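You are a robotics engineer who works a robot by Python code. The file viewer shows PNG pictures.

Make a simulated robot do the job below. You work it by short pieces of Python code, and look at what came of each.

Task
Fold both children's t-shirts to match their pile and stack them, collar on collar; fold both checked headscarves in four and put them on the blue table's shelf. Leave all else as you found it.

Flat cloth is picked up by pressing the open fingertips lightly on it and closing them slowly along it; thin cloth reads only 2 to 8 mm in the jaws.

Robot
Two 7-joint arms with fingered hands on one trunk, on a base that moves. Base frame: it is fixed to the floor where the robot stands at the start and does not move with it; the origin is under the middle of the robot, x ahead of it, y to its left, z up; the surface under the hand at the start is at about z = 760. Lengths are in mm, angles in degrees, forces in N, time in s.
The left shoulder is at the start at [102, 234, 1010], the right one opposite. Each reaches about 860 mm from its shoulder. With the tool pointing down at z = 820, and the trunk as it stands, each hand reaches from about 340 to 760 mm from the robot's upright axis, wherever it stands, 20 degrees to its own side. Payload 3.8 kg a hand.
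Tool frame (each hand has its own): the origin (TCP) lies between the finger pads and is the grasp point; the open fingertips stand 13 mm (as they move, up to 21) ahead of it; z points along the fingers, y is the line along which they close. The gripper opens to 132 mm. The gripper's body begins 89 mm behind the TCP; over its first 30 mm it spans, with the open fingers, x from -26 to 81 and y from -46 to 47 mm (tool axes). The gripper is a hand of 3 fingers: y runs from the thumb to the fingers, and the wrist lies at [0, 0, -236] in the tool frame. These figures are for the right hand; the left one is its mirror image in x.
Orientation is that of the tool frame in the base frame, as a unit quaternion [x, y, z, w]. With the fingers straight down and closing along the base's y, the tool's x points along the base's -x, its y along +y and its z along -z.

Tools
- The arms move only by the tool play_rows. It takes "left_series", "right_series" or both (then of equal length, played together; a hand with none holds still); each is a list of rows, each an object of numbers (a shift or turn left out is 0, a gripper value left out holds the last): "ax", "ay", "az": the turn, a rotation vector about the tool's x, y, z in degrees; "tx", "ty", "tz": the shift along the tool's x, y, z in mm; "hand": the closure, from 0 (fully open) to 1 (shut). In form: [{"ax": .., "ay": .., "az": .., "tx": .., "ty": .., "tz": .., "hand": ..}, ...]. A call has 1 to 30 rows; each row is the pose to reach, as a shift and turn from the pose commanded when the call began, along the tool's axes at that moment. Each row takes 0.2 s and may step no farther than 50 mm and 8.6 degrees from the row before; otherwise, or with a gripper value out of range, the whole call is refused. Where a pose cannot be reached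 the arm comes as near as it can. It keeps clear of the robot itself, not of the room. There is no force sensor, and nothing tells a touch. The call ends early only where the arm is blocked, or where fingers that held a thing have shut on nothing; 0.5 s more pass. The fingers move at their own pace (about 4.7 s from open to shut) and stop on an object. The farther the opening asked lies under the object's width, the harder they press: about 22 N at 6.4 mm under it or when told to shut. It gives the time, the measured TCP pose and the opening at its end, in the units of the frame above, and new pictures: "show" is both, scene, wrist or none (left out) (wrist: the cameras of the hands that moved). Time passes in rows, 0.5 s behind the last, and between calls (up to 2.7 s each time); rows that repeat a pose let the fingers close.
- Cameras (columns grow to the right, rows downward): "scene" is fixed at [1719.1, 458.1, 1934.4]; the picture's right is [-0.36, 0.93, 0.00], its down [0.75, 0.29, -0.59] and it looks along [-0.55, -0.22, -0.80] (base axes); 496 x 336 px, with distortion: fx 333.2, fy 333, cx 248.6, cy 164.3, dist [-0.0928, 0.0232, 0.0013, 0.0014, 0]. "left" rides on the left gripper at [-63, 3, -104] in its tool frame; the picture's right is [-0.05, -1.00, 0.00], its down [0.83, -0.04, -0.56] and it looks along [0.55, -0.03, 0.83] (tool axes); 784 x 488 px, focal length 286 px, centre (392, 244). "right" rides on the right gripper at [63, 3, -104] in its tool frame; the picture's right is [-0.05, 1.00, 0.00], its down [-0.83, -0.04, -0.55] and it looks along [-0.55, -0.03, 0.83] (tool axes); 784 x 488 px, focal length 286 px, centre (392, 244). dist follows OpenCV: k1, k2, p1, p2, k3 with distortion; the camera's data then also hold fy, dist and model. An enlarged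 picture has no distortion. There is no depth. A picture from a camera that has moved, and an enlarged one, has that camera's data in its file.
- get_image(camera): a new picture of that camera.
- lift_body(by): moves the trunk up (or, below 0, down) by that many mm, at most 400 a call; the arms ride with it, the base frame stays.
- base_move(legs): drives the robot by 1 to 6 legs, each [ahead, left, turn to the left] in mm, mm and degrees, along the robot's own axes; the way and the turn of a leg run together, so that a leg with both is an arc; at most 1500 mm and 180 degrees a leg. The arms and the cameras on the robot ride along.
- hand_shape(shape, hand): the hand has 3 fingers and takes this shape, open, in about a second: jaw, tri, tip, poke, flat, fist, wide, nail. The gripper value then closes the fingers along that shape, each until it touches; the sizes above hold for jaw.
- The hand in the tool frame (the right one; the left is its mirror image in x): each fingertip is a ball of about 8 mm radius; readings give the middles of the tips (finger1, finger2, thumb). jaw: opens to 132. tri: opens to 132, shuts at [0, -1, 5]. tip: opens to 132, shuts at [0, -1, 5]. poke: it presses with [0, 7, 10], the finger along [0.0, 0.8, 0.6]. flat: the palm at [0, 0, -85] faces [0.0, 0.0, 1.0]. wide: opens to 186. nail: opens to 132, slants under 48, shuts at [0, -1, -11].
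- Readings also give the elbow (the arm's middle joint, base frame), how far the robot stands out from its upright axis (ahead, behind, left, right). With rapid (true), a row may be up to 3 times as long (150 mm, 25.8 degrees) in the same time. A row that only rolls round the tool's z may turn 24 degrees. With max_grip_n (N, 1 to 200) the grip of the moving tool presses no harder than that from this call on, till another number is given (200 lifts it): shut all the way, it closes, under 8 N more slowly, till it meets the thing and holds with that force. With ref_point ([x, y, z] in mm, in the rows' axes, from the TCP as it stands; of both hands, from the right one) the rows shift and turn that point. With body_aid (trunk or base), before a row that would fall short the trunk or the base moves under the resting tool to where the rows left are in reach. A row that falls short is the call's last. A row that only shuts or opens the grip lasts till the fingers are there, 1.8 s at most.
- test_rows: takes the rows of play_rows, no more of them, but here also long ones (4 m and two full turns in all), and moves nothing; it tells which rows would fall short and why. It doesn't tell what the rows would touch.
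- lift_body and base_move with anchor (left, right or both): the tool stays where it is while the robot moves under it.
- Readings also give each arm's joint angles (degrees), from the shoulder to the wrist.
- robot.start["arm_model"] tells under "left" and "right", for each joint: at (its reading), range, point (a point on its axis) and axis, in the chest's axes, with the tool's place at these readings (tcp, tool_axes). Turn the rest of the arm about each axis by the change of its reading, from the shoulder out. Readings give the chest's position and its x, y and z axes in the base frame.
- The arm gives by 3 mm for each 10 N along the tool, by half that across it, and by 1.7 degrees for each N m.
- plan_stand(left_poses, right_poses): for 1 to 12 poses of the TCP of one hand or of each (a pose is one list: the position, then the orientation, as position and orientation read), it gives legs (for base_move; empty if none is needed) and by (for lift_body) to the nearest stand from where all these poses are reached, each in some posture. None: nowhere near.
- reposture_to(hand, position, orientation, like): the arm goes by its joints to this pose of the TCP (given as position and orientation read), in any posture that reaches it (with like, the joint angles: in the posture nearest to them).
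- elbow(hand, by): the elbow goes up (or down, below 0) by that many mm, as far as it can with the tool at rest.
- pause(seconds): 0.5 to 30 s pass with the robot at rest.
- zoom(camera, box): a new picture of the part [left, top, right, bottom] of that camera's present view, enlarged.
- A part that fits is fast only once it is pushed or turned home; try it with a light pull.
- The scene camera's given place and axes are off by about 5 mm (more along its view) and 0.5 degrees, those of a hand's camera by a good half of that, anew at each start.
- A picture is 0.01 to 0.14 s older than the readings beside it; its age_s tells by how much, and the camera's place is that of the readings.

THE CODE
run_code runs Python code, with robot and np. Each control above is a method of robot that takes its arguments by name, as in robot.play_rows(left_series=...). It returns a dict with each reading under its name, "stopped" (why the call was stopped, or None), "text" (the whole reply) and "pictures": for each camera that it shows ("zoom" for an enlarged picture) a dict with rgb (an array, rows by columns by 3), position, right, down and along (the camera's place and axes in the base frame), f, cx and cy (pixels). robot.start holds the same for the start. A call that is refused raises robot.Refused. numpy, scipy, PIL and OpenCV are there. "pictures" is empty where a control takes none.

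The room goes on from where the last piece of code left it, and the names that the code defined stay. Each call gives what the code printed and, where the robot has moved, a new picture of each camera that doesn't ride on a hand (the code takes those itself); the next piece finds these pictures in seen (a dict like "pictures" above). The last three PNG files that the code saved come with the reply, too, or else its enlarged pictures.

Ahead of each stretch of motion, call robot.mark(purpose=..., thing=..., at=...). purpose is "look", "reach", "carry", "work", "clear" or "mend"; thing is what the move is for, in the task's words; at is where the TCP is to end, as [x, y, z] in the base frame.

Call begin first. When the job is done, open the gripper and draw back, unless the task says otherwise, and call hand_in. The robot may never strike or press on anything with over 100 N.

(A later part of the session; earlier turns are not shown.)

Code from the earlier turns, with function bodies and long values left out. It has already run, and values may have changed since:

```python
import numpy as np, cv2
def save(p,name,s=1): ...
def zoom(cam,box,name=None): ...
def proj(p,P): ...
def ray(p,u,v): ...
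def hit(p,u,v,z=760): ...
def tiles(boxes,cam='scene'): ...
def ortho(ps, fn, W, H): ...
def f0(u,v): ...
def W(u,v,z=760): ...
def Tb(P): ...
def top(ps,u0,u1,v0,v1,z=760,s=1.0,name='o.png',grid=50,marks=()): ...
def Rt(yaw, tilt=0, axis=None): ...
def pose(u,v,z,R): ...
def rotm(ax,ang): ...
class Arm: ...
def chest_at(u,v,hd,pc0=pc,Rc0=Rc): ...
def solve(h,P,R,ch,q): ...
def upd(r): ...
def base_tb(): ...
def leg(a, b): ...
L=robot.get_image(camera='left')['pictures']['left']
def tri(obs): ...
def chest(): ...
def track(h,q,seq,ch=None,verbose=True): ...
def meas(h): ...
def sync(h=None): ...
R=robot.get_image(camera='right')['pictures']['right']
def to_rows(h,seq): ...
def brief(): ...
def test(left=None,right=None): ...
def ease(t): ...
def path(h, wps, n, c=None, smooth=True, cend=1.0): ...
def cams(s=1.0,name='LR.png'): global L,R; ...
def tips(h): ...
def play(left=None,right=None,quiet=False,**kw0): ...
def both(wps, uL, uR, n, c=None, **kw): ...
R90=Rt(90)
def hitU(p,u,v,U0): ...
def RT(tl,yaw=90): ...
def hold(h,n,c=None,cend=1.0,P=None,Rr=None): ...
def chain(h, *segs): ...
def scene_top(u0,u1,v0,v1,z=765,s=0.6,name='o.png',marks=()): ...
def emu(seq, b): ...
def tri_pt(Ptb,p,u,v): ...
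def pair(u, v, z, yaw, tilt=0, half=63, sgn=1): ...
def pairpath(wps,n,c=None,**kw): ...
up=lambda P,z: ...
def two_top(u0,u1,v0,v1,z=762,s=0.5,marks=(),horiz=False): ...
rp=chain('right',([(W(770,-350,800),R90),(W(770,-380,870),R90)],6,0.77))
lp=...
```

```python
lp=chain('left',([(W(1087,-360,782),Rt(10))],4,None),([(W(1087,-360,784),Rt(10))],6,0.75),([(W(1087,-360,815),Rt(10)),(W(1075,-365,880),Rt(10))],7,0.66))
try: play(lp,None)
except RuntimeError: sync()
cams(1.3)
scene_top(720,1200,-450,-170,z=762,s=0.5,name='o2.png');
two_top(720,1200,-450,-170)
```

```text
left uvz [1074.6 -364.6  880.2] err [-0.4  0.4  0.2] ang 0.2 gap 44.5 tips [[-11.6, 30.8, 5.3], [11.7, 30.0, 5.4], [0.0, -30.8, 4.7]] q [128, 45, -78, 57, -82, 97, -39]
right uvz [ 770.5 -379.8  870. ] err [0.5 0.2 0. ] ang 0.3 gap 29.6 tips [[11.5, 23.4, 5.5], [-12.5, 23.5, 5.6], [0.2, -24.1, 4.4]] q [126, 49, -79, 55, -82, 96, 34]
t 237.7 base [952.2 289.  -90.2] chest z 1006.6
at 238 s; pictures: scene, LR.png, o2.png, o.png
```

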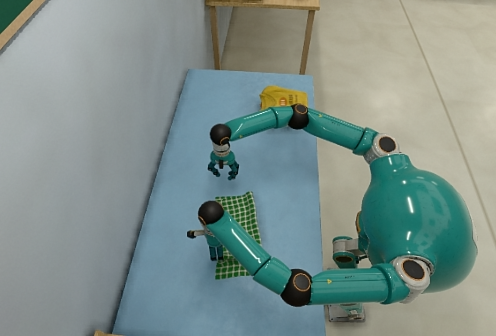

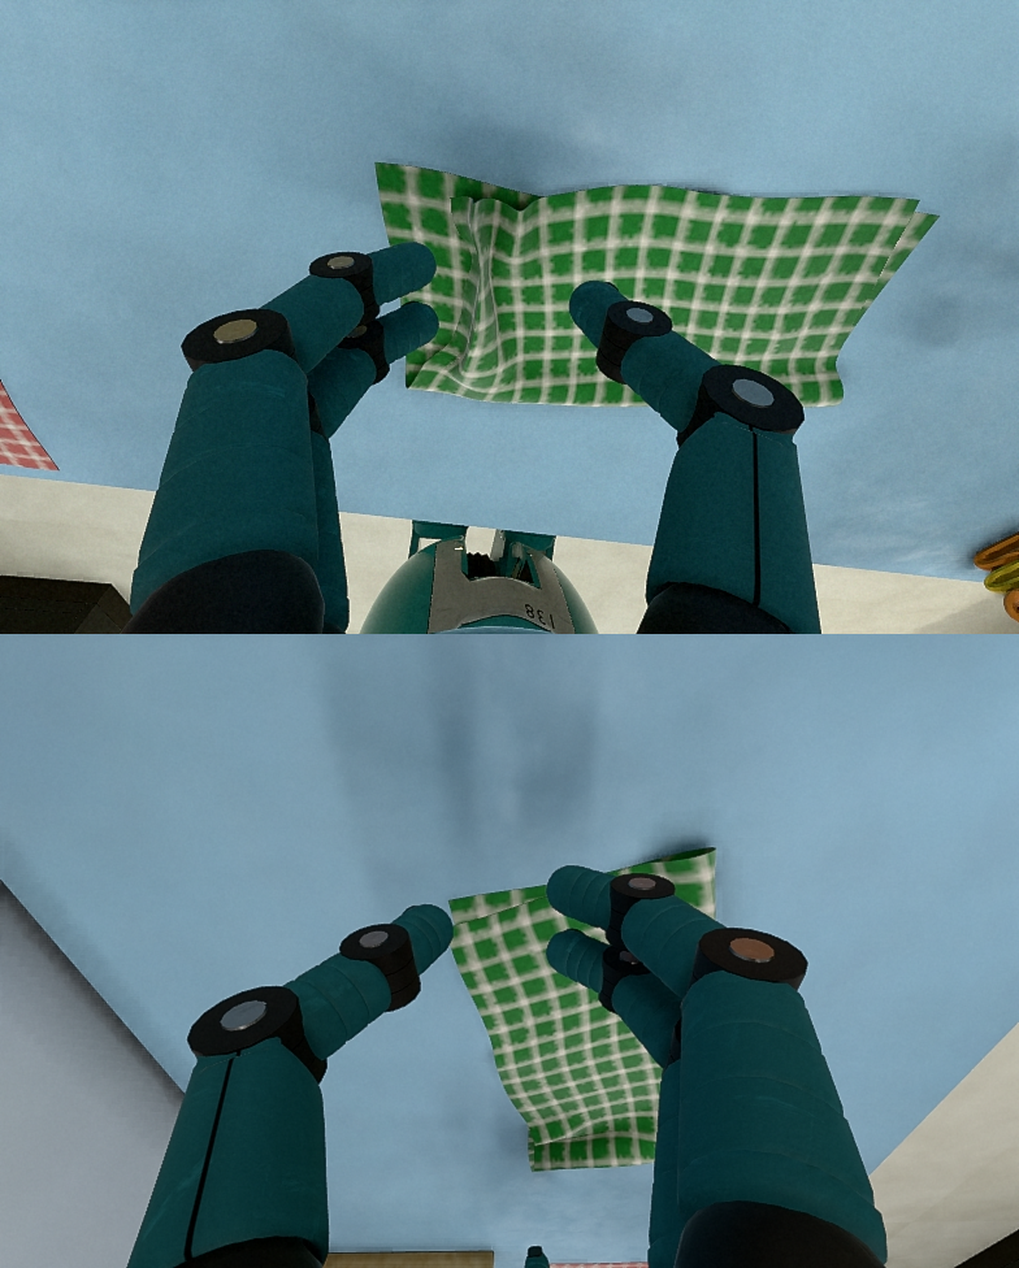

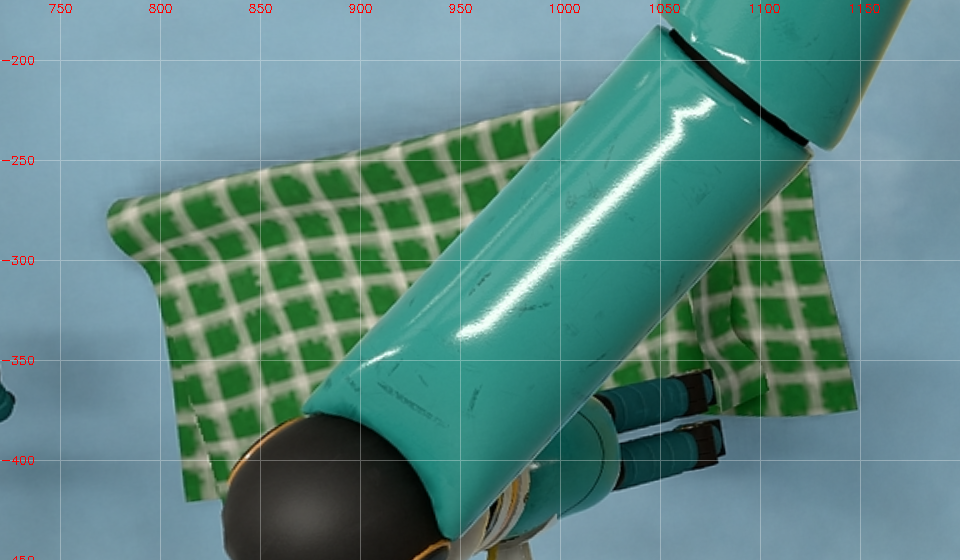

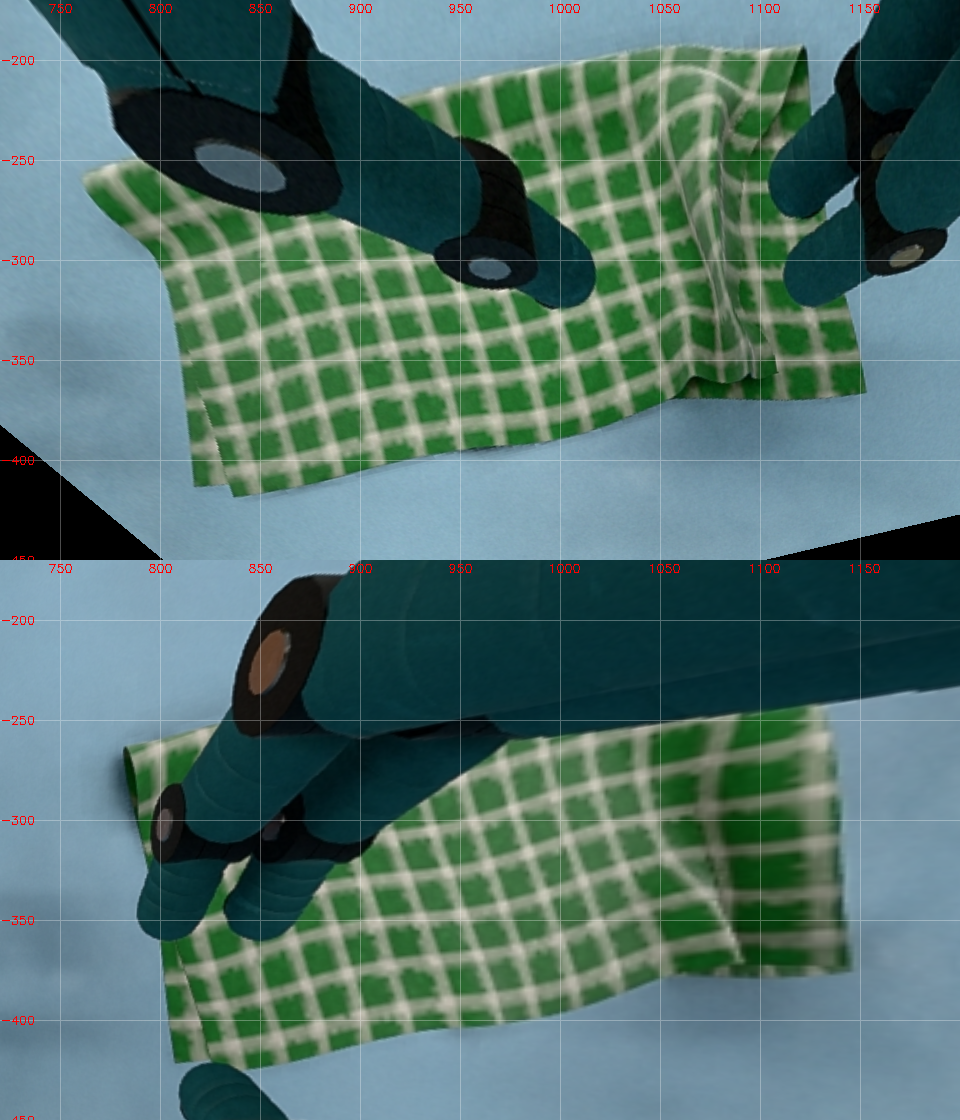

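```python
def camfrom(h,P,Rr):
    p0=L if h=='left' else R;P0,R0=meas(h);M=Rr@R0.T
    return dict(position=P+M@(p0['position']-P0),right=M@p0['right'],down=M@p0['down'],along=M@p0['along'],f=p0['f'],cx=p0['cx'],cy=p0['cy'])
c=camfrom('right',W(102.1,-504.9,775.4),R90);print('R before far',Tb(hit(c,5/1.3,258/1.3,761)).round())
c=camfrom('right',W(102.2,-505.7,774.2),R90);print('R mid',Tb(hit(c,47/1.3,235/1.3,761)).round(),Tb(hit(c,1012/1.3,228/1.3,761)).round())
c=camfrom('right',W(102.6,-504.6,773.6),R90);print('R after',Tb(hit(c,72/1.3,221/1.3,761)).round(),Tb(hit(c,980/1.3,262/1.3,761)).round())
c=camfrom('left',W(412.2,-504.2,776.7),R90);print('L before far',Tb(hit(c,995/1.3,252/1.3,761)).round())
c=camfrom('left',W(412,-505.3,778.1),R90);print('L mid far',Tb(hit(c,960/1.3,280/1.3,761)).round())
c=camfrom('left',W(411.8,-504.1,777.2),R90);print('L after',Tb(hit(c,927/1.3,280/1.3,761)).round(),Tb(hit(c,17/1.3,150/1.3,761)).round())
```

```text
R before far [  84. -678.  761.]
R mid [  76. -657.  761.] [  90. -343.  761.]
R after [  73. -643.  761.] [ 102. -345.  761.]
L before far [ 431. -673.  761.]
L mid far [ 419. -672.  761.]
L after [ 419. -657.  761.] [ 447. -354.  761.]
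at 238 s; pictures: none, as the robot has not moved
```

```python
c=camfrom('left',W(1108.5,-243.3,985.2),Rt(174))
B=Tb(hit(c,766/1.3,335/1.3,760));print('foot',B.round())
for z in (830,840,850,860,870,880): print(z,Tb(hit(c,816/1.3,392/1.3,z)).round(),'back',Tb(hit(c,800/1.3,540/1.3,z)).round())
c=camfrom('left',W(1211.9,-235.1,900),Rt(160.3))
print('foot',Tb(hit(c,763/1.3,360/1.3,760)).round())
for z in (830,840,850,860,870,880): print(z,Tb(hit(c,829/1.3,445/1.3,z)).round())
b=(1480,190,-90)
wp=[(-450,1190,-45),(-540,1100,-48),(-625,1010,-50),(-550,940,-35),(-480,880,-10),(-480,872,0)]
ps=[pair(1480,v,z,90,t,55) for v,z,t in wp]
ch=chest_at(*b)
for i,h in enumerate(('left','right')):
    track(h,np.array([140,45,-80,70,-90,85,50.]),[p_[i] for p_ in ps],ch)
```

```text
foot [1382. -439.  760.]
830 [1396. -456.  830.] back [1491. -750.  830.]
840 [1385. -446.  840.] back [1476. -728.  840.]
850 [1374. -435.  850.] back [1462. -706.  850.]
860 [1363. -425.  860.] back [1447. -684.  860.]
870 [1352. -414.  870.] back [1432. -662.  870.]
880 [1341. -403.  880.] back [1418. -641.  880.]
foot [1379. -436.  760.]
830 [1389. -462.  830.]
840 [1380. -446.  840.]
850 [1371. -429.  850.]
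860 [1362. -413.  860.]
870 [1353. -396.  870.]
880 [1344. -380.  880.]
left [1535. -450. 1190.] 0 [158, 49, -78, 74, -97, 92, 57]
left [1535. -540. 1100.] 0 [147, 46, -82, 70, -106, 78, 57]
left [1535. -625. 1010.] 0 [138, 38, -85, 54, -111, 64, 53]
left [1535. -550.  940.] 0 [135, 43, -84, 68, -103, 74, 58]
left [1535. -480.  880.] 0 [131, 40, -82, 61, -85, 88, 50]
left [1535. -480.  872.] 0 [131, 31, -82, 40, -80, 96, 38]
right [1425. -450. 1190.] 0 [158, 49, -78, 74, -97, 92, 57]
right [1425. -540. 1100.] 0 [147, 46, -82, 70, -106, 78, 57]
right [1425. -625. 1010.] 0 [138, 38, -85, 54, -111, 64, 53]
right [1425. -550.  940.] 0 [135, 43, -84, 68, -103, 74, 58]
right [1425. -480.  880.] 0 [131, 40, -82, 61, -85, 88, 50]
right [1425. -480.  872.] 0 [131, 31, -82, 40, -80, 96, 38]
at 238 s; pictures: none, as the robot has not moved
```

```python
(PL,Rm),(PR,_)=pair(850,-341,776,191,0,61)
print(Tb(PL).round(),Tb(PR).round())
for b in[(830,255,-90),(790,245,-90),(800,260,-80),(770,260,-78)]:
    print(b)
    l=emu([(up(PL,850),Rt(150),None),(up(PL,830),Rm,None),(PL,Rm,None)],b);r_=emu([(up(PR,850),Rt(150),None),(up(PR,830),Rm,None),(PR,Rm,None)],b)
    t=robot.test_rows(left_series=to_rows('left',l),right_series=to_rows('right',r_));print(t['text'].split('left fingertips')[0])
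```

```text
[ 838. -281.  776.] [ 862. -401.  776.]
(830, 255, -90)
left hand would fall short: row 1, 2, 3 (row 1: the arm would meet the other arm; short by 15.0 mm and 12.0 degrees; another posture of the arm reaches the last pose; with body_aid the robot looks for a place from which the rows are in reach)
right hand would fall short: row 1 (row 1: the arm would meet the other arm; short by 23.0 mm and 7.0 degrees; another posture of the arm reaches the last pose; with body_aid the robot looks for a place from which the rows are in reach)

(790, 245, -90)
left hand would fall short: row 2, 3 (row 2: joint 7 at its end (1 is at the shoulder); short by 1.0 mm and 13.0 degrees; another posture of the arm reaches the last pose; with body_aid the robot looks for a place from which the rows are in reach)
right hand would fall short: row 1, 2, 3 (row 1: the arm would meet the other arm; short by 29.0 mm and 7.0 degrees; the last pose is in reach with the trunk moved by -200.0 mm; with body_aid the robot looks for a place from which the rows are in reach)

(800, 260, -80)
every row is in reach

(770, 260, -78)
every row is in reach
at 238 s; pictures: scene
```

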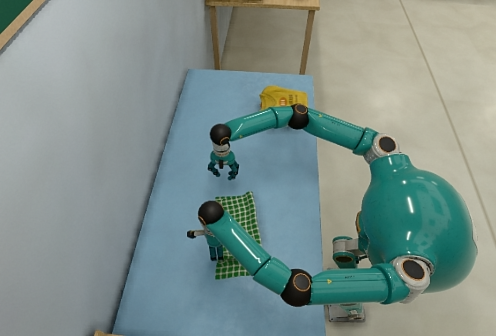

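```python
robot.mark(purpose='reach',thing="green checked headscarf, short end",at=up(PR,776).tolist())
b=base_tb();r=upd(robot.base_move(legs=[leg(b,(770,255,-78))]));print(r['stopped'],{k:v for k,v in r.items() if k not in robot.start});sync();brief()
lp=chain('left',([(W(985,-290,880),Rt(100)),(W(880,-262,860),Rt(170)),(up(PL,812),Rm)],27,0.73,dict(smooth=False)))
rp=chain('right',([(W(770,-425,870),Rt(145)),(W(840,-408,855),Rt(180)),(up(PR,812),Rm)],27,0.73))
t=test(lp,rp)
if 'every row' in t['text']:
    play(lp,rp);cams(1.3)
    two_top(750,950,-450,-220,z=764,s=0.35,marks=tips('left')+tips('right'),horiz=True)
```

```text
None {}
left uvz [1036.6 -356.3  879.6] err [0. 0. 0.] ang 0.0 gap 44.5 tips [[-11.6, 30.8, 5.3], [11.7, 30.0, 5.4], [0.0, -30.8, 4.7]] q [128, 45, -78, 57, -82, 97, -39]
right uvz [ 743.2 -437.4  870. ] err [0. 0. 0.] ang 0.0 gap 29.6 tips [[11.5, 23.4, 5.5], [-12.5, 23.5, 5.6], [0.2, -24.1, 4.4]] q [126, 49, -79, 55, -82, 96, 34]
t 240.1 base [772.1 256.6 -77.5] chest z 1006.8
every row is in reach
left fingertips at the last pose, as now bent (base frame): [[1069.0, 215.0, 807.0], [1080.0, 194.0, 807.0], [1128.0, 233.0, 808.0]]
right fingertips at the last pose, as now bent (base frame): [[1143.0, 89.0, 807.0], [1131.0, 110.0, 807.0], [1179.0, 121.0, 808.0]]
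left uvz [ 838.6 -280.5  812.5] err [0.2 0.6 0.5] ang 0.3 gap 36.1 tips [[-11.9, 26.1, 5.6], [11.8, 25.4, 4.5], [0.0, -27.1, 5.1]] q [132, 32, -88, 77, -76, 83, 160]
right uvz [ 861.6 -400.6  811.6] err [-0.   0.3 -0.4] ang 0.4 gap 34.2 tips [[12.0, 25.7, 4.9], [-11.3, 24.9, 5.4], [0.4, -26.1, 3.3]] q [124, 33, -78, 49, -86, 92, -45]
t 246.1 base [771.9 256.6 -77.5] chest z 1006.8
at 246 s; pictures: scene, LR.png, o.png
```

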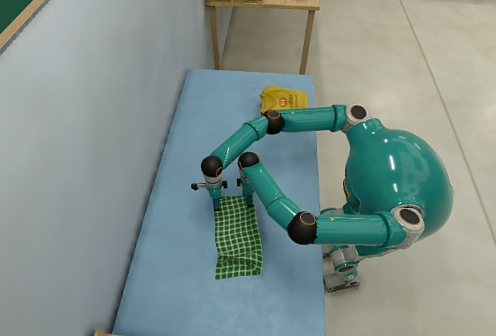

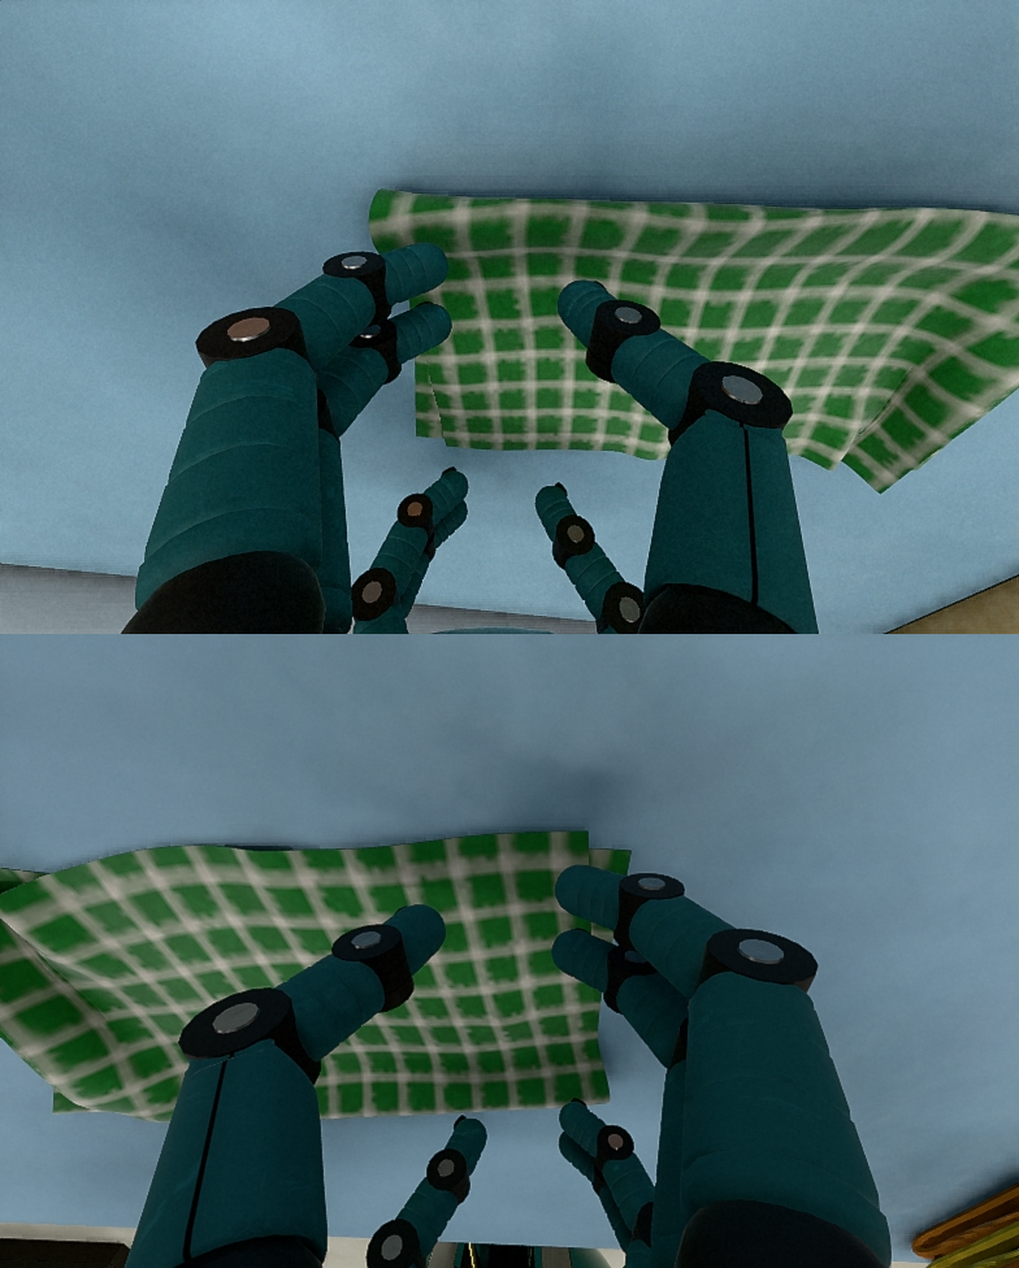

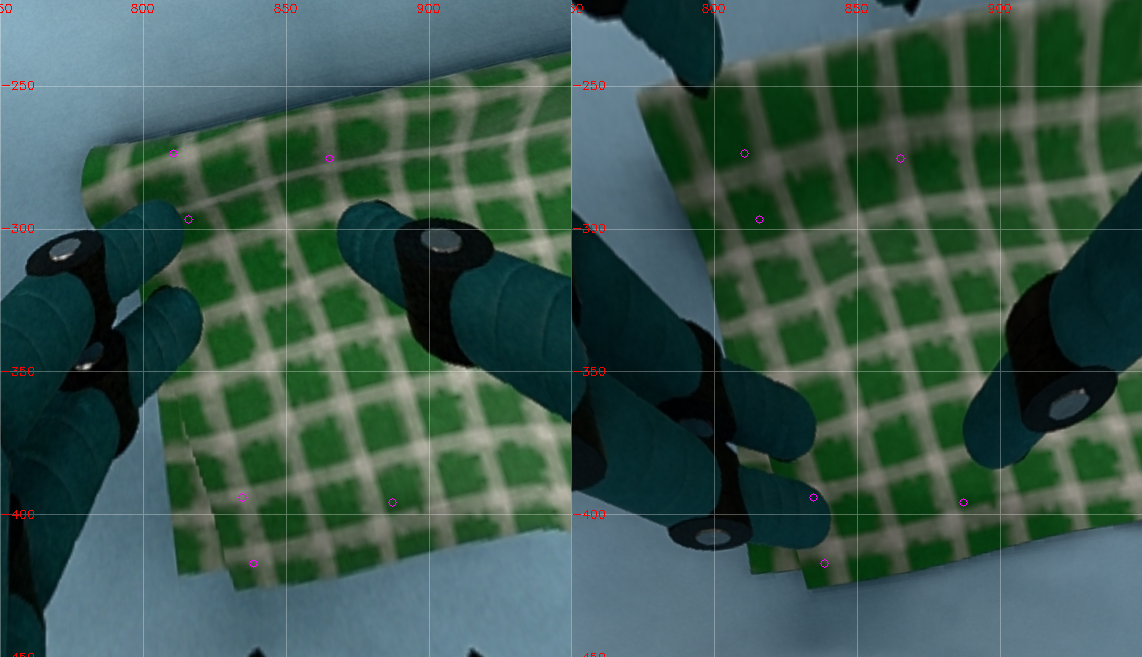

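```python
(PL,Rm),(PR,_)=pair(851,-343,776,191,1.5,58.5)
lp=chain('left',([(up(PL,788),Rm),(up(PL,774.8),Rm)],6,None))
rp=chain('right',([(up(PR,788),Rm),(up(PR,774),Rm)],6,None))
t=test(lp,rp)
if 'every row' in t['text']: play(lp,rp);cams(1.3)
```

```text
every row is in reach
left fingertips at the last pose, as now bent (base frame): [[1075.0, 213.0, 771.0], [1086.0, 192.0, 771.0], [1127.0, 227.0, 770.0]]
right fingertips at the last pose, as now bent (base frame): [[1140.0, 88.0, 770.0], [1130.0, 109.0, 770.0], [1181.0, 123.0, 769.0]]
left uvz [ 840.2 -284.8  777.1] err [0.4 0.8 2.3] ang 0.3 gap 36.1 tips [[-11.9, 26.1, 5.6], [11.8, 25.4, 4.5], [0.0, -27.1, 5.1]] q [129, 31, -89, 76, -78, 79, 160]
right uvz [ 862.3 -400.   776.4] err [0.2 0.5 2.4] ang 0.3 gap 34.6 tips [[12.0, 25.7, 4.9], [-11.3, 24.9, 5.4], [0.1, -25.7, 4.2]] q [121, 32, -79, 50, -88, 89, -44]
t 247.6 base [771.9 256.6 -77.5] chest z 1006.7
at 248 s; pictures: scene, LR.png
```

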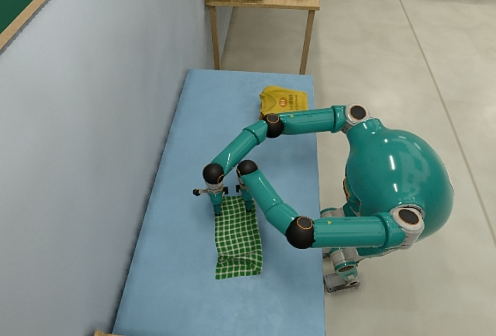

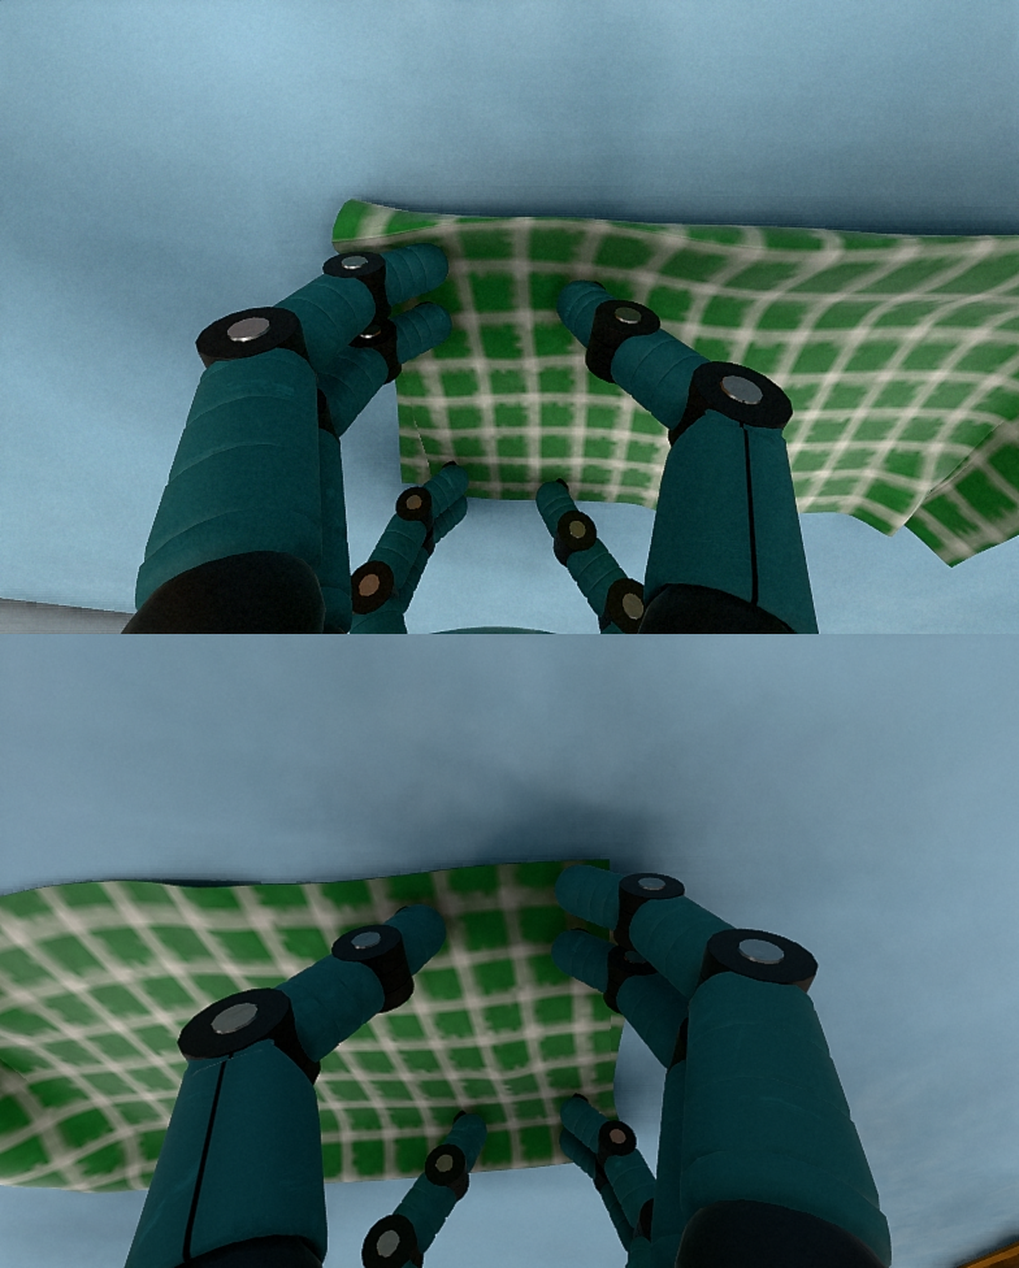

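```python
lp=path('left',[(up(PL,774.8),Rm)],10,c=1.0,cend=0.85)
rp=path('right',[(up(PR,774),Rm)],10,c=1.0,cend=0.85)
try: play(lp,rp)
except RuntimeError: sync()
cams(1.3)
```

```text
left uvz [ 839.8 -284.6  777.4] err [-0.   0.9  2.6] ang 0.2 gap 0.0 tips [[-12.1, 2.3, 5.3], [10.9, 3.0, 6.5], [-0.2, -4.0, 4.2]] q [129, 32, -89, 77, -78, 79, 160]
right uvz [ 861.9 -399.7  775.8] err [-0.3  0.7  1.8] ang 0.1 gap 4.2 tips [[12.7, 6.8, 3.6], [-11.6, 5.6, 2.5], [0.1, -4.0, 0.7]] q [121, 32, -79, 50, -88, 89, -44]
t 251.8 base [771.9 256.6 -77.5] chest z 1006.6
at 253 s; pictures: scene, LR.png
```

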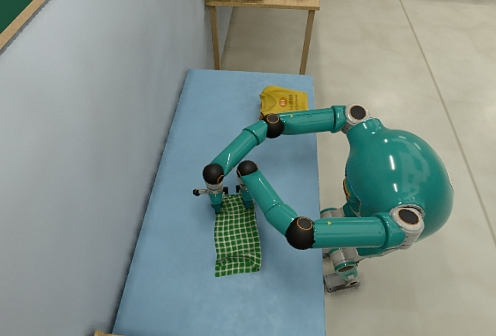

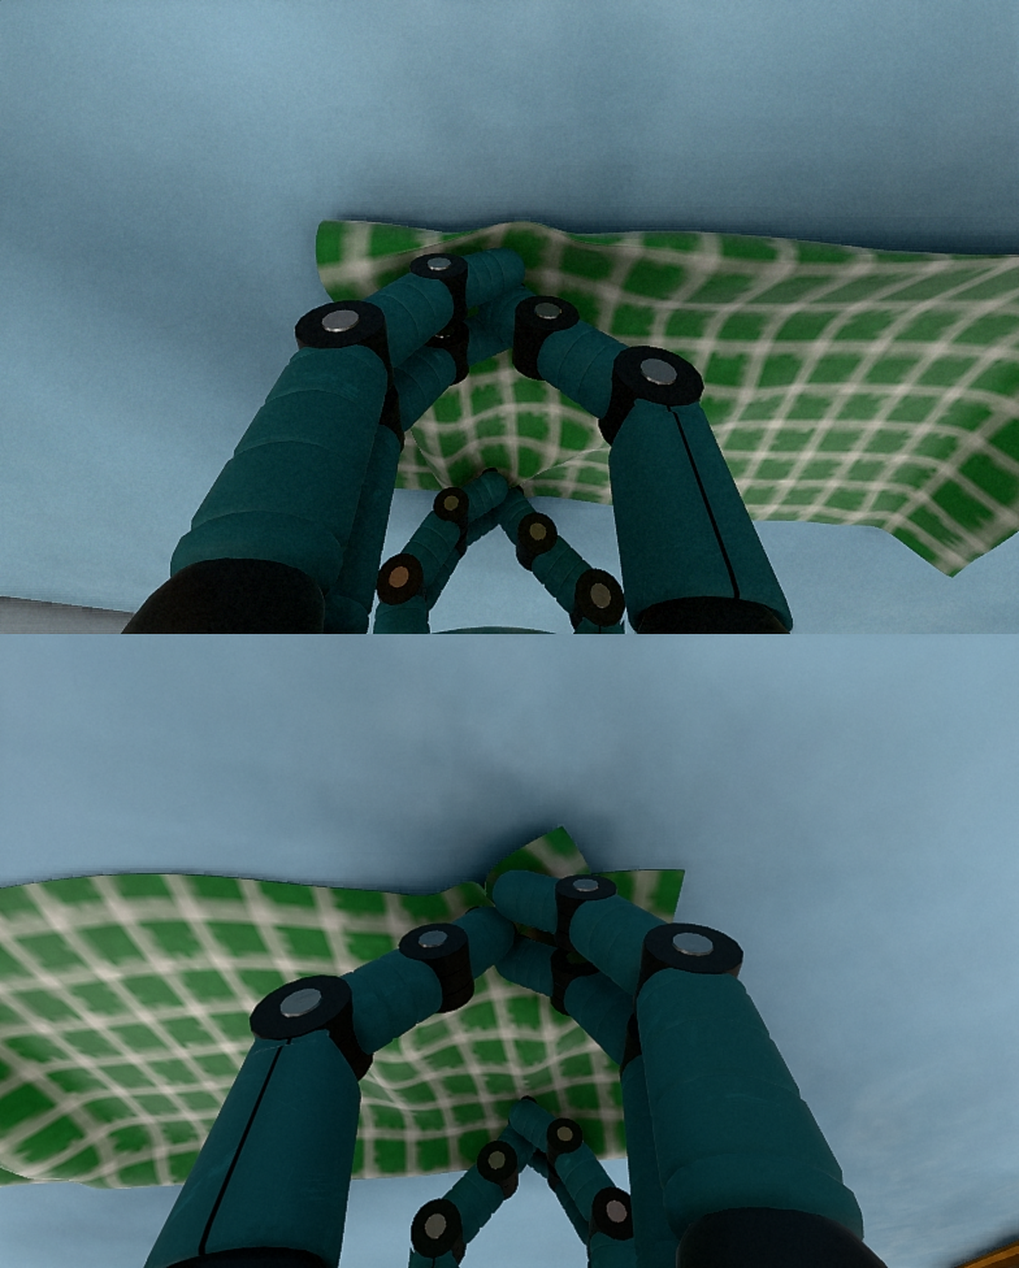

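```python
robot.mark(purpose='mend',thing="grip both layers of the green headscarf's short end",at=W(845,-403,776).tolist())
R191=Rt(191)
lp=chain('left',([(up(PL,790),Rm),(W(835,-262,825),Rt(160)),(W(835,-245,830),Rt(101))],15,0.62))
rp=chain('right',([(up(PR,779),Rm)],6,0.82),([(W(855,-402,798),R191),(W(842,-404,800),R191)],9,0.63))
t=test(lp,rp)
if 'every row' in t['text']:
    try: play(lp,rp)
    except RuntimeError: sync()
    cams(1.3)
    two_top(740,960,-460,-220,z=763,s=0.38,marks=tips('left')+tips('right'),horiz=True)
```

```text
every row is in reach
left fingertips at the last pose, as now bent (base frame): [[1097.0, 259.0, 826.0], [1076.0, 247.0, 825.0], [1087.0, 252.0, 827.0]]
right fingertips at the last pose, as now bent (base frame): [[1139.0, 87.0, 796.0], [1129.0, 109.0, 797.0], [1143.0, 103.0, 799.0]]
left uvz [ 835.2 -245.4  830.6] err [ 0.2 -0.4  0.6] ang 0.1 gap 47.5 tips [[-11.1, 32.7, 6.3], [11.8, 33.3, 5.9], [0.1, -33.3, 5.5]] q [130, 35, -81, 86, -79, 87, 78]
right uvz [ 841.7 -404.   799.7] err [-0.3 -0.  -0.3] ang 0.4 gap 47.9 tips [[12.2, 32.3, 5.1], [-12.3, 32.2, 5.5], [0.3, -32.9, 3.3]] q [122, 37, -78, 54, -86, 91, -45]
t 257.1 base [771.9 256.6 -77.5] chest z 1006.4
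at 257 s; pictures: scene, LR.png, o.png
```

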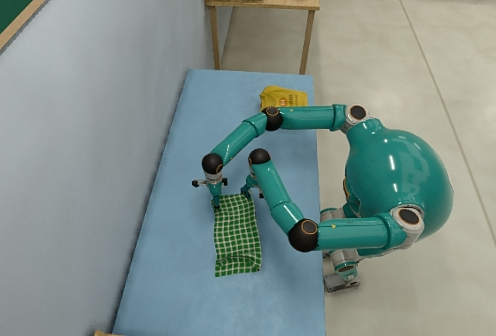

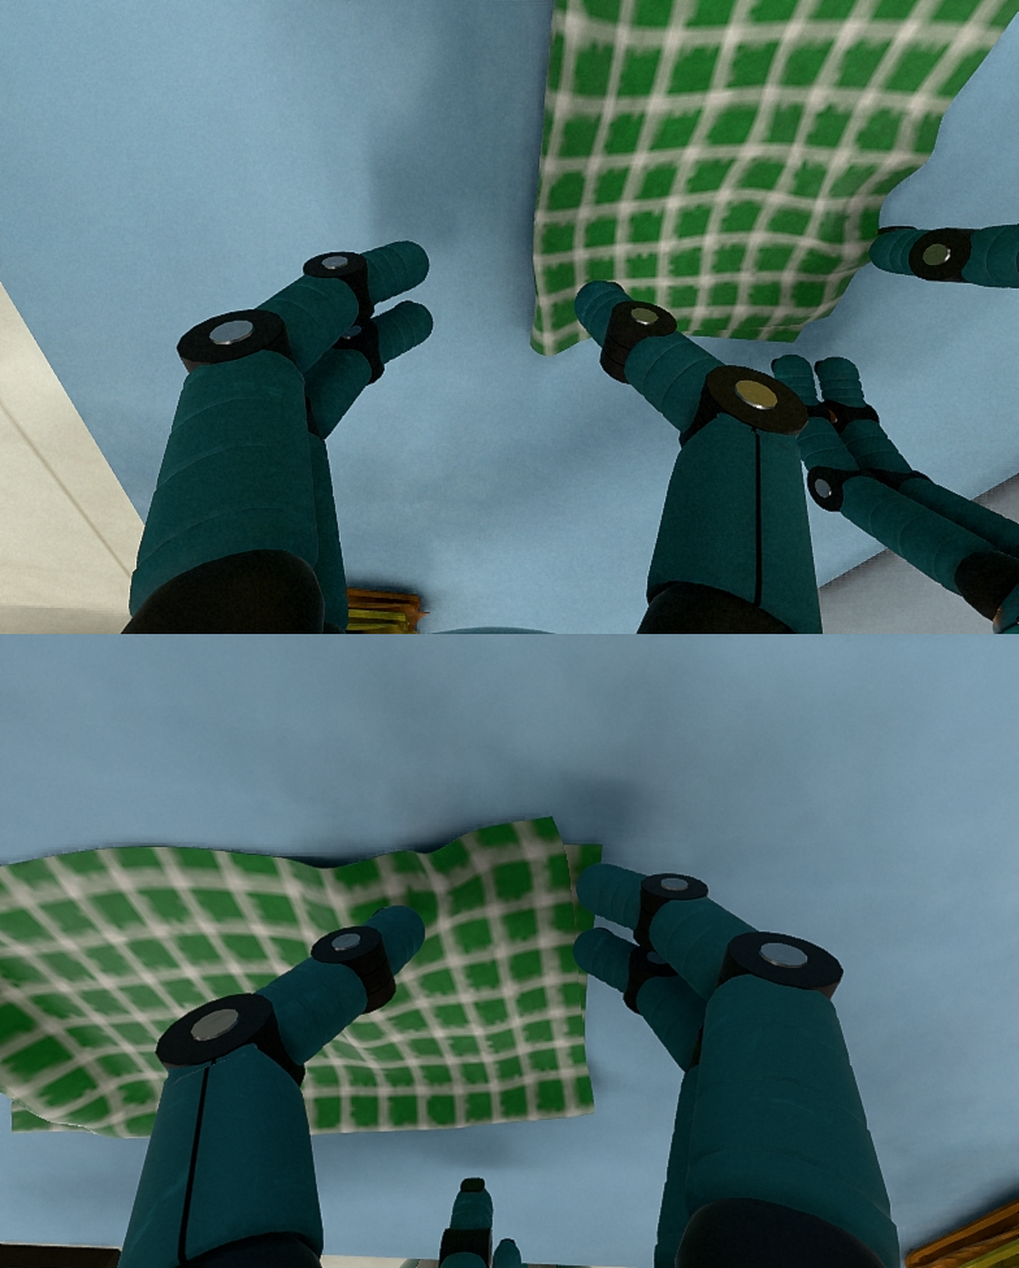

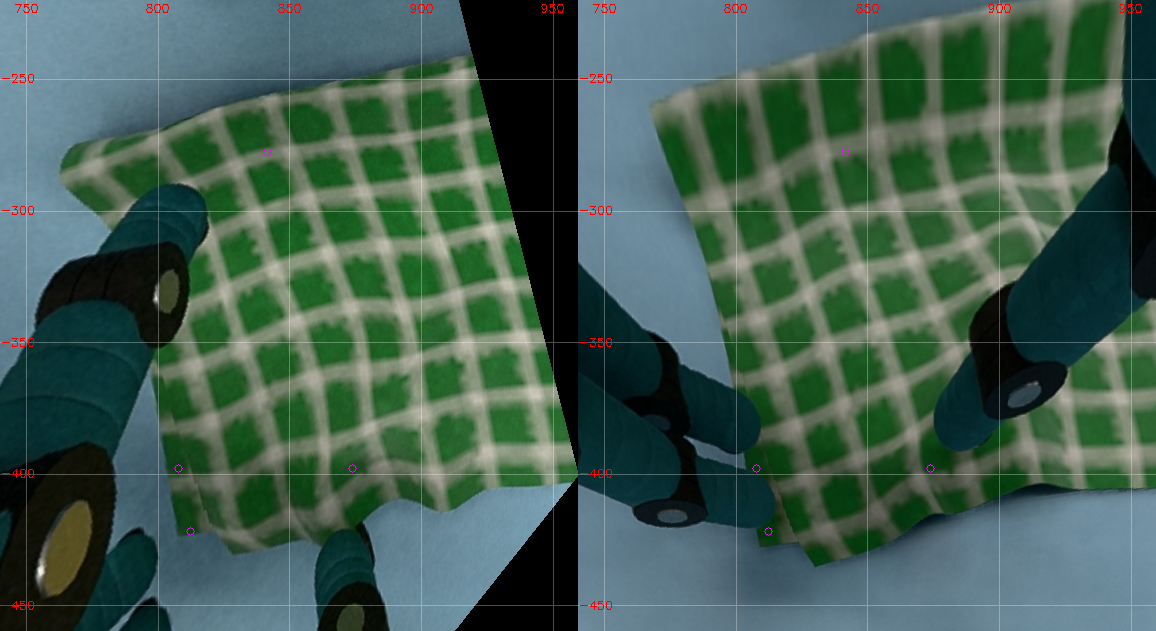

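```python
Rg=Rt(191)
rp=chain('right',([(W(838,-399,786),Rg),(W(838,-399,773.6),Rg)],5,None))
play(None,rp)
save(robot.get_image(camera='right')['pictures']['right'],'R.png',1.3)
rp=path('right',[(W(838+20,-399+4,773.6),Rg)],15,c=1.0,cend=0.9,smooth=False)
try: play(None,rp)
except RuntimeError: sync('right')
cams(1.3)
```

```text
left uvz [ 835.1 -245.   830.5] err [ 0.1 -0.   0.5] ang 0.3 gap 47.9 tips [[-11.1, 32.7, 6.3], [11.8, 33.3, 5.9], [0.1, -33.3, 5.5]] q [130, 35, -81, 86, -79, 87, 78]
right uvz [ 837.6 -398.9  775.5] err [-0.4  0.1  1.9] ang 0.3 gap 48.3 tips [[12.2, 32.3, 5.1], [-12.3, 32.2, 5.5], [0.3, -32.9, 3.3]] q [120, 38, -78, 57, -87, 88, -43]
t 258.5 base [771.8 256.6 -77.5] chest z 1006.5
left uvz [ 835.1 -244.8  830.5] err [0.1 0.2 0.5] ang 0.2 gap 47.9 tips [[-11.1, 32.7, 6.3], [11.8, 33.3, 5.9], [0.1, -33.3, 5.5]] q [130, 35, -81, 86, -79, 87, 78]
right uvz [ 857.3 -394.9  774.3] err [-0.7  0.1  0.7] ang 0.4 gap 8.0 tips [[12.0, 8.5, 3.9], [-12.6, 7.8, 2.2], [0.7, -5.5, -0.1]] q [120, 35, -78, 54, -87, 89, -43]
t 261.9 base [771.9 256.6 -77.5] chest z 1006.4
at 262 s; pictures: scene, R.png, LR.png
```

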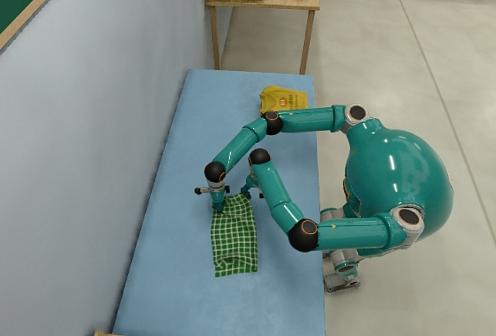

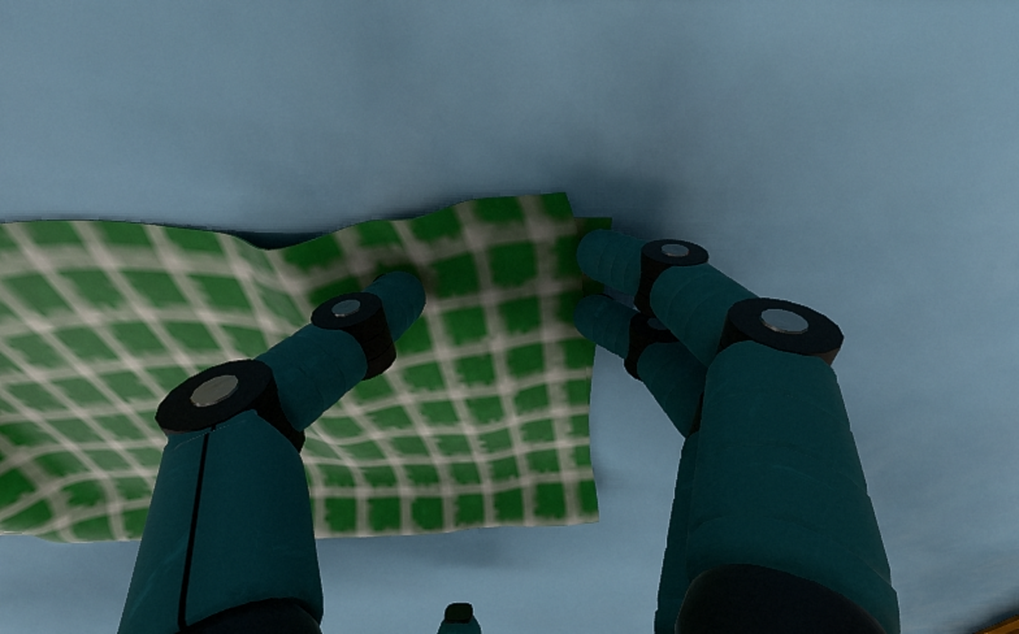

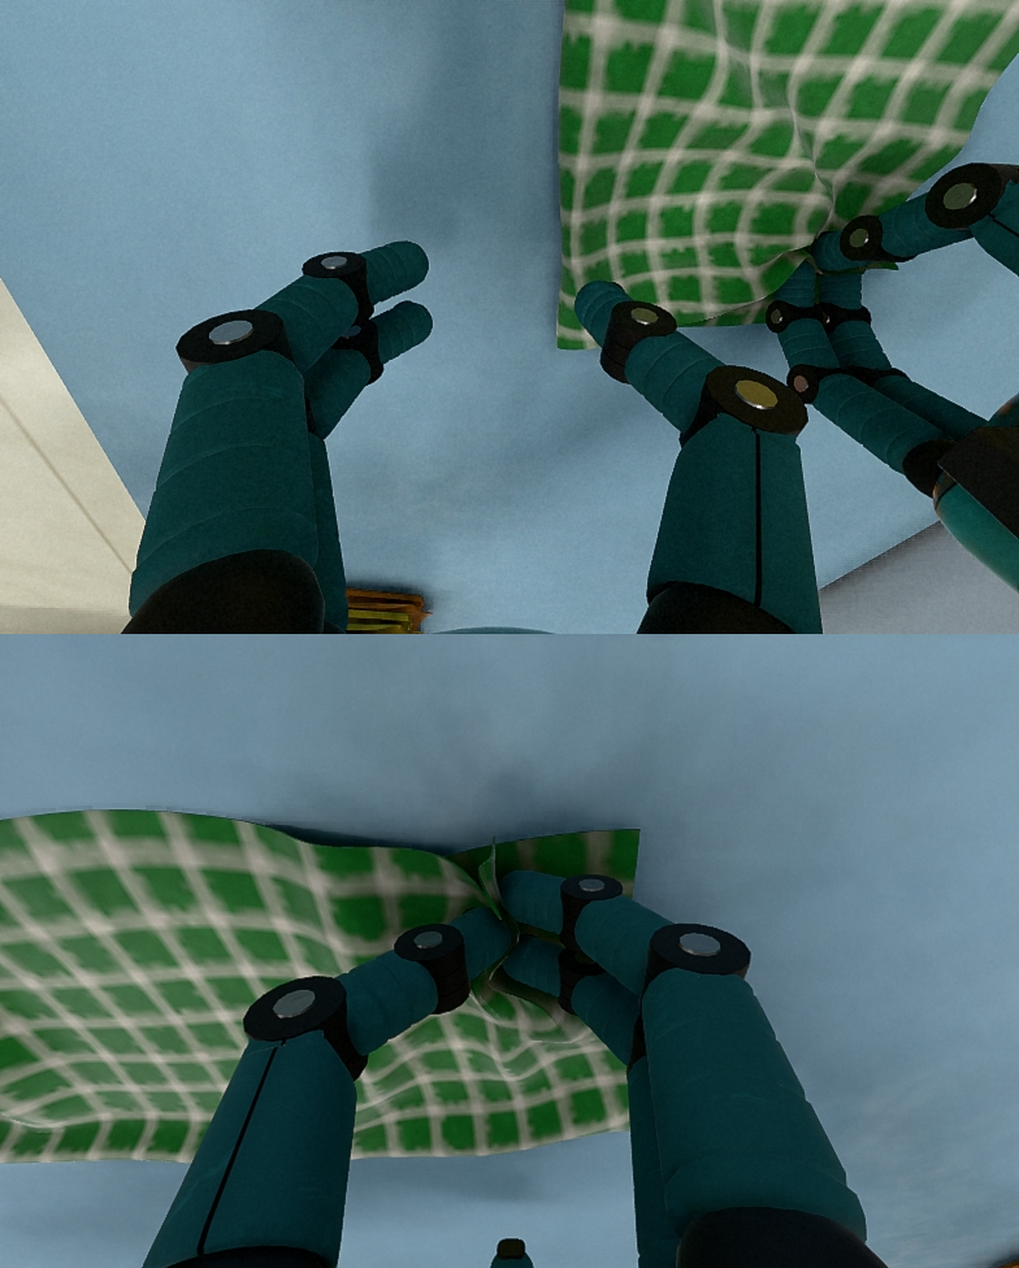

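```python
robot.mark(purpose='mend',thing="take the green headscarf by its fold",at=W(820,-290,777).tolist())
R100=Rt(100)
rp=chain('right',([(W(852,-396,780),Rg)],7,0.75),([(W(848,-396,815),Rg),(W(790,-370,850),Rt(150)),(W(720,-310,860),R100)],14,0.64))
lp=chain('left',([(W(860,-235,845),Rt(101))],7,0.64),([(W(930,-225,860),R100),(W(1000,-215,860),R100)],14,0.64))
t=test(lp,rp)
if 'every row' in t['text']:
    try: play(lp,rp)
    except RuntimeError: sync()
    b=base_tb();r=upd(robot.base_move(legs=[leg(b,(865,290,-80))]));print(r['stopped'],{k:v for k,v in r.items() if k not in robot.start});sync();brief()
    cams(1.3)
    two_top(720,1200,-470,-170,z=764)
    scene_top(720,1200,-470,-170,z=764,s=0.5,name='o2.png');
```

```text
every row is in reach
left fingertips at the last pose, as now bent (base frame): [[1233.0, 363.0, 854.0], [1211.0, 352.0, 854.0], [1252.0, 298.0, 855.0]]
right fingertips at the last pose, as now bent (base frame): [[981.0, 158.0, 856.0], [1003.0, 169.0, 857.0], [998.0, 152.0, 860.0]]
Traceback (most recent call last):
  File "code89", line 8, in <module>
    try: play(lp,rp)
         ~~~~^^^^^^^
  File "code17", line 12, in play
    r=upd(robot.play_rows(**kw))
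          ~~~~~~~~~~~~~~~^^^^^^
Refused: row 14 steps farther than a row can; nothing moved
at 262 s; pictures: scene
```

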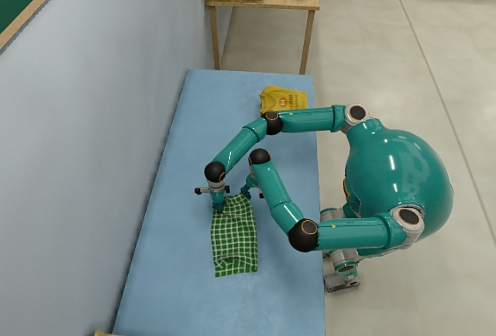

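```python
rp=chain('right',([(W(852,-396,780),Rg)],7,0.75),([(W(848,-396,815),Rg),(W(790,-370,850),Rt(150)),(W(720,-310,860),R100)],17,0.64))
lp=chain('left',([(W(860,-235,845),Rt(101))],7,0.64),([(W(930,-225,860),R100),(W(1000,-215,860),R100)],17,0.64))
try: play(lp,rp)
except RuntimeError: sync()
b=base_tb();r=upd(robot.base_move(legs=[leg(b,(865,290,-80))]));print(r['stopped'],{k:v for k,v in r.items() if k not in robot.start});sync();brief()
cams(1.3)
two_top(720,1200,-470,-170,z=764)
scene_top(720,1200,-470,-170,z=764,s=0.5,name='o2.png');
```

```text
left uvz [1000.6 -214.5  860.4] err [0.6 0.5 0.4] ang 0.4 gap 46.7 tips [[-11.3, 32.4, 5.6], [12.0, 32.5, 6.0], [0.1, -33.3, 5.5]] q [127, 63, -79, 104, -76, 90, 66]
right uvz [ 719.6 -309.9  860. ] err [-0.4  0.1  0. ] ang 0.1 gap 46.4 tips [[11.4, 31.2, 6.8], [-12.1, 31.4, 4.9], [0.2, -33.3, 3.9]] q [123, 68, -76, 98, -78, 93, 61]
t 267.1 base [771.9 256.6 -77.5] chest z 1006.6
None {}
left uvz [1071.1 -190.6  860.2] err [0. 0. 0.] ang 0.0 gap 46.7 tips [[-11.3, 32.4, 5.6], [12.0, 32.5, 6.0], [0.1, -33.3, 5.5]] q [127, 63, -79, 103, -76, 90, 66]
right uvz [ 786.8 -273.5  859.8] err [0. 0. 0.] ang 0.0 gap 46.4 tips [[11.4, 31.2, 6.8], [-12.1, 31.4, 4.9], [0.2, -33.3, 3.9]] q [123, 68, -76, 98, -78, 93, 61]
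t 268.7 base [866.6 292.4 -80. ] chest z 1006.8
at 269 s; pictures: scene, LR.png, o.png, o2.png
```

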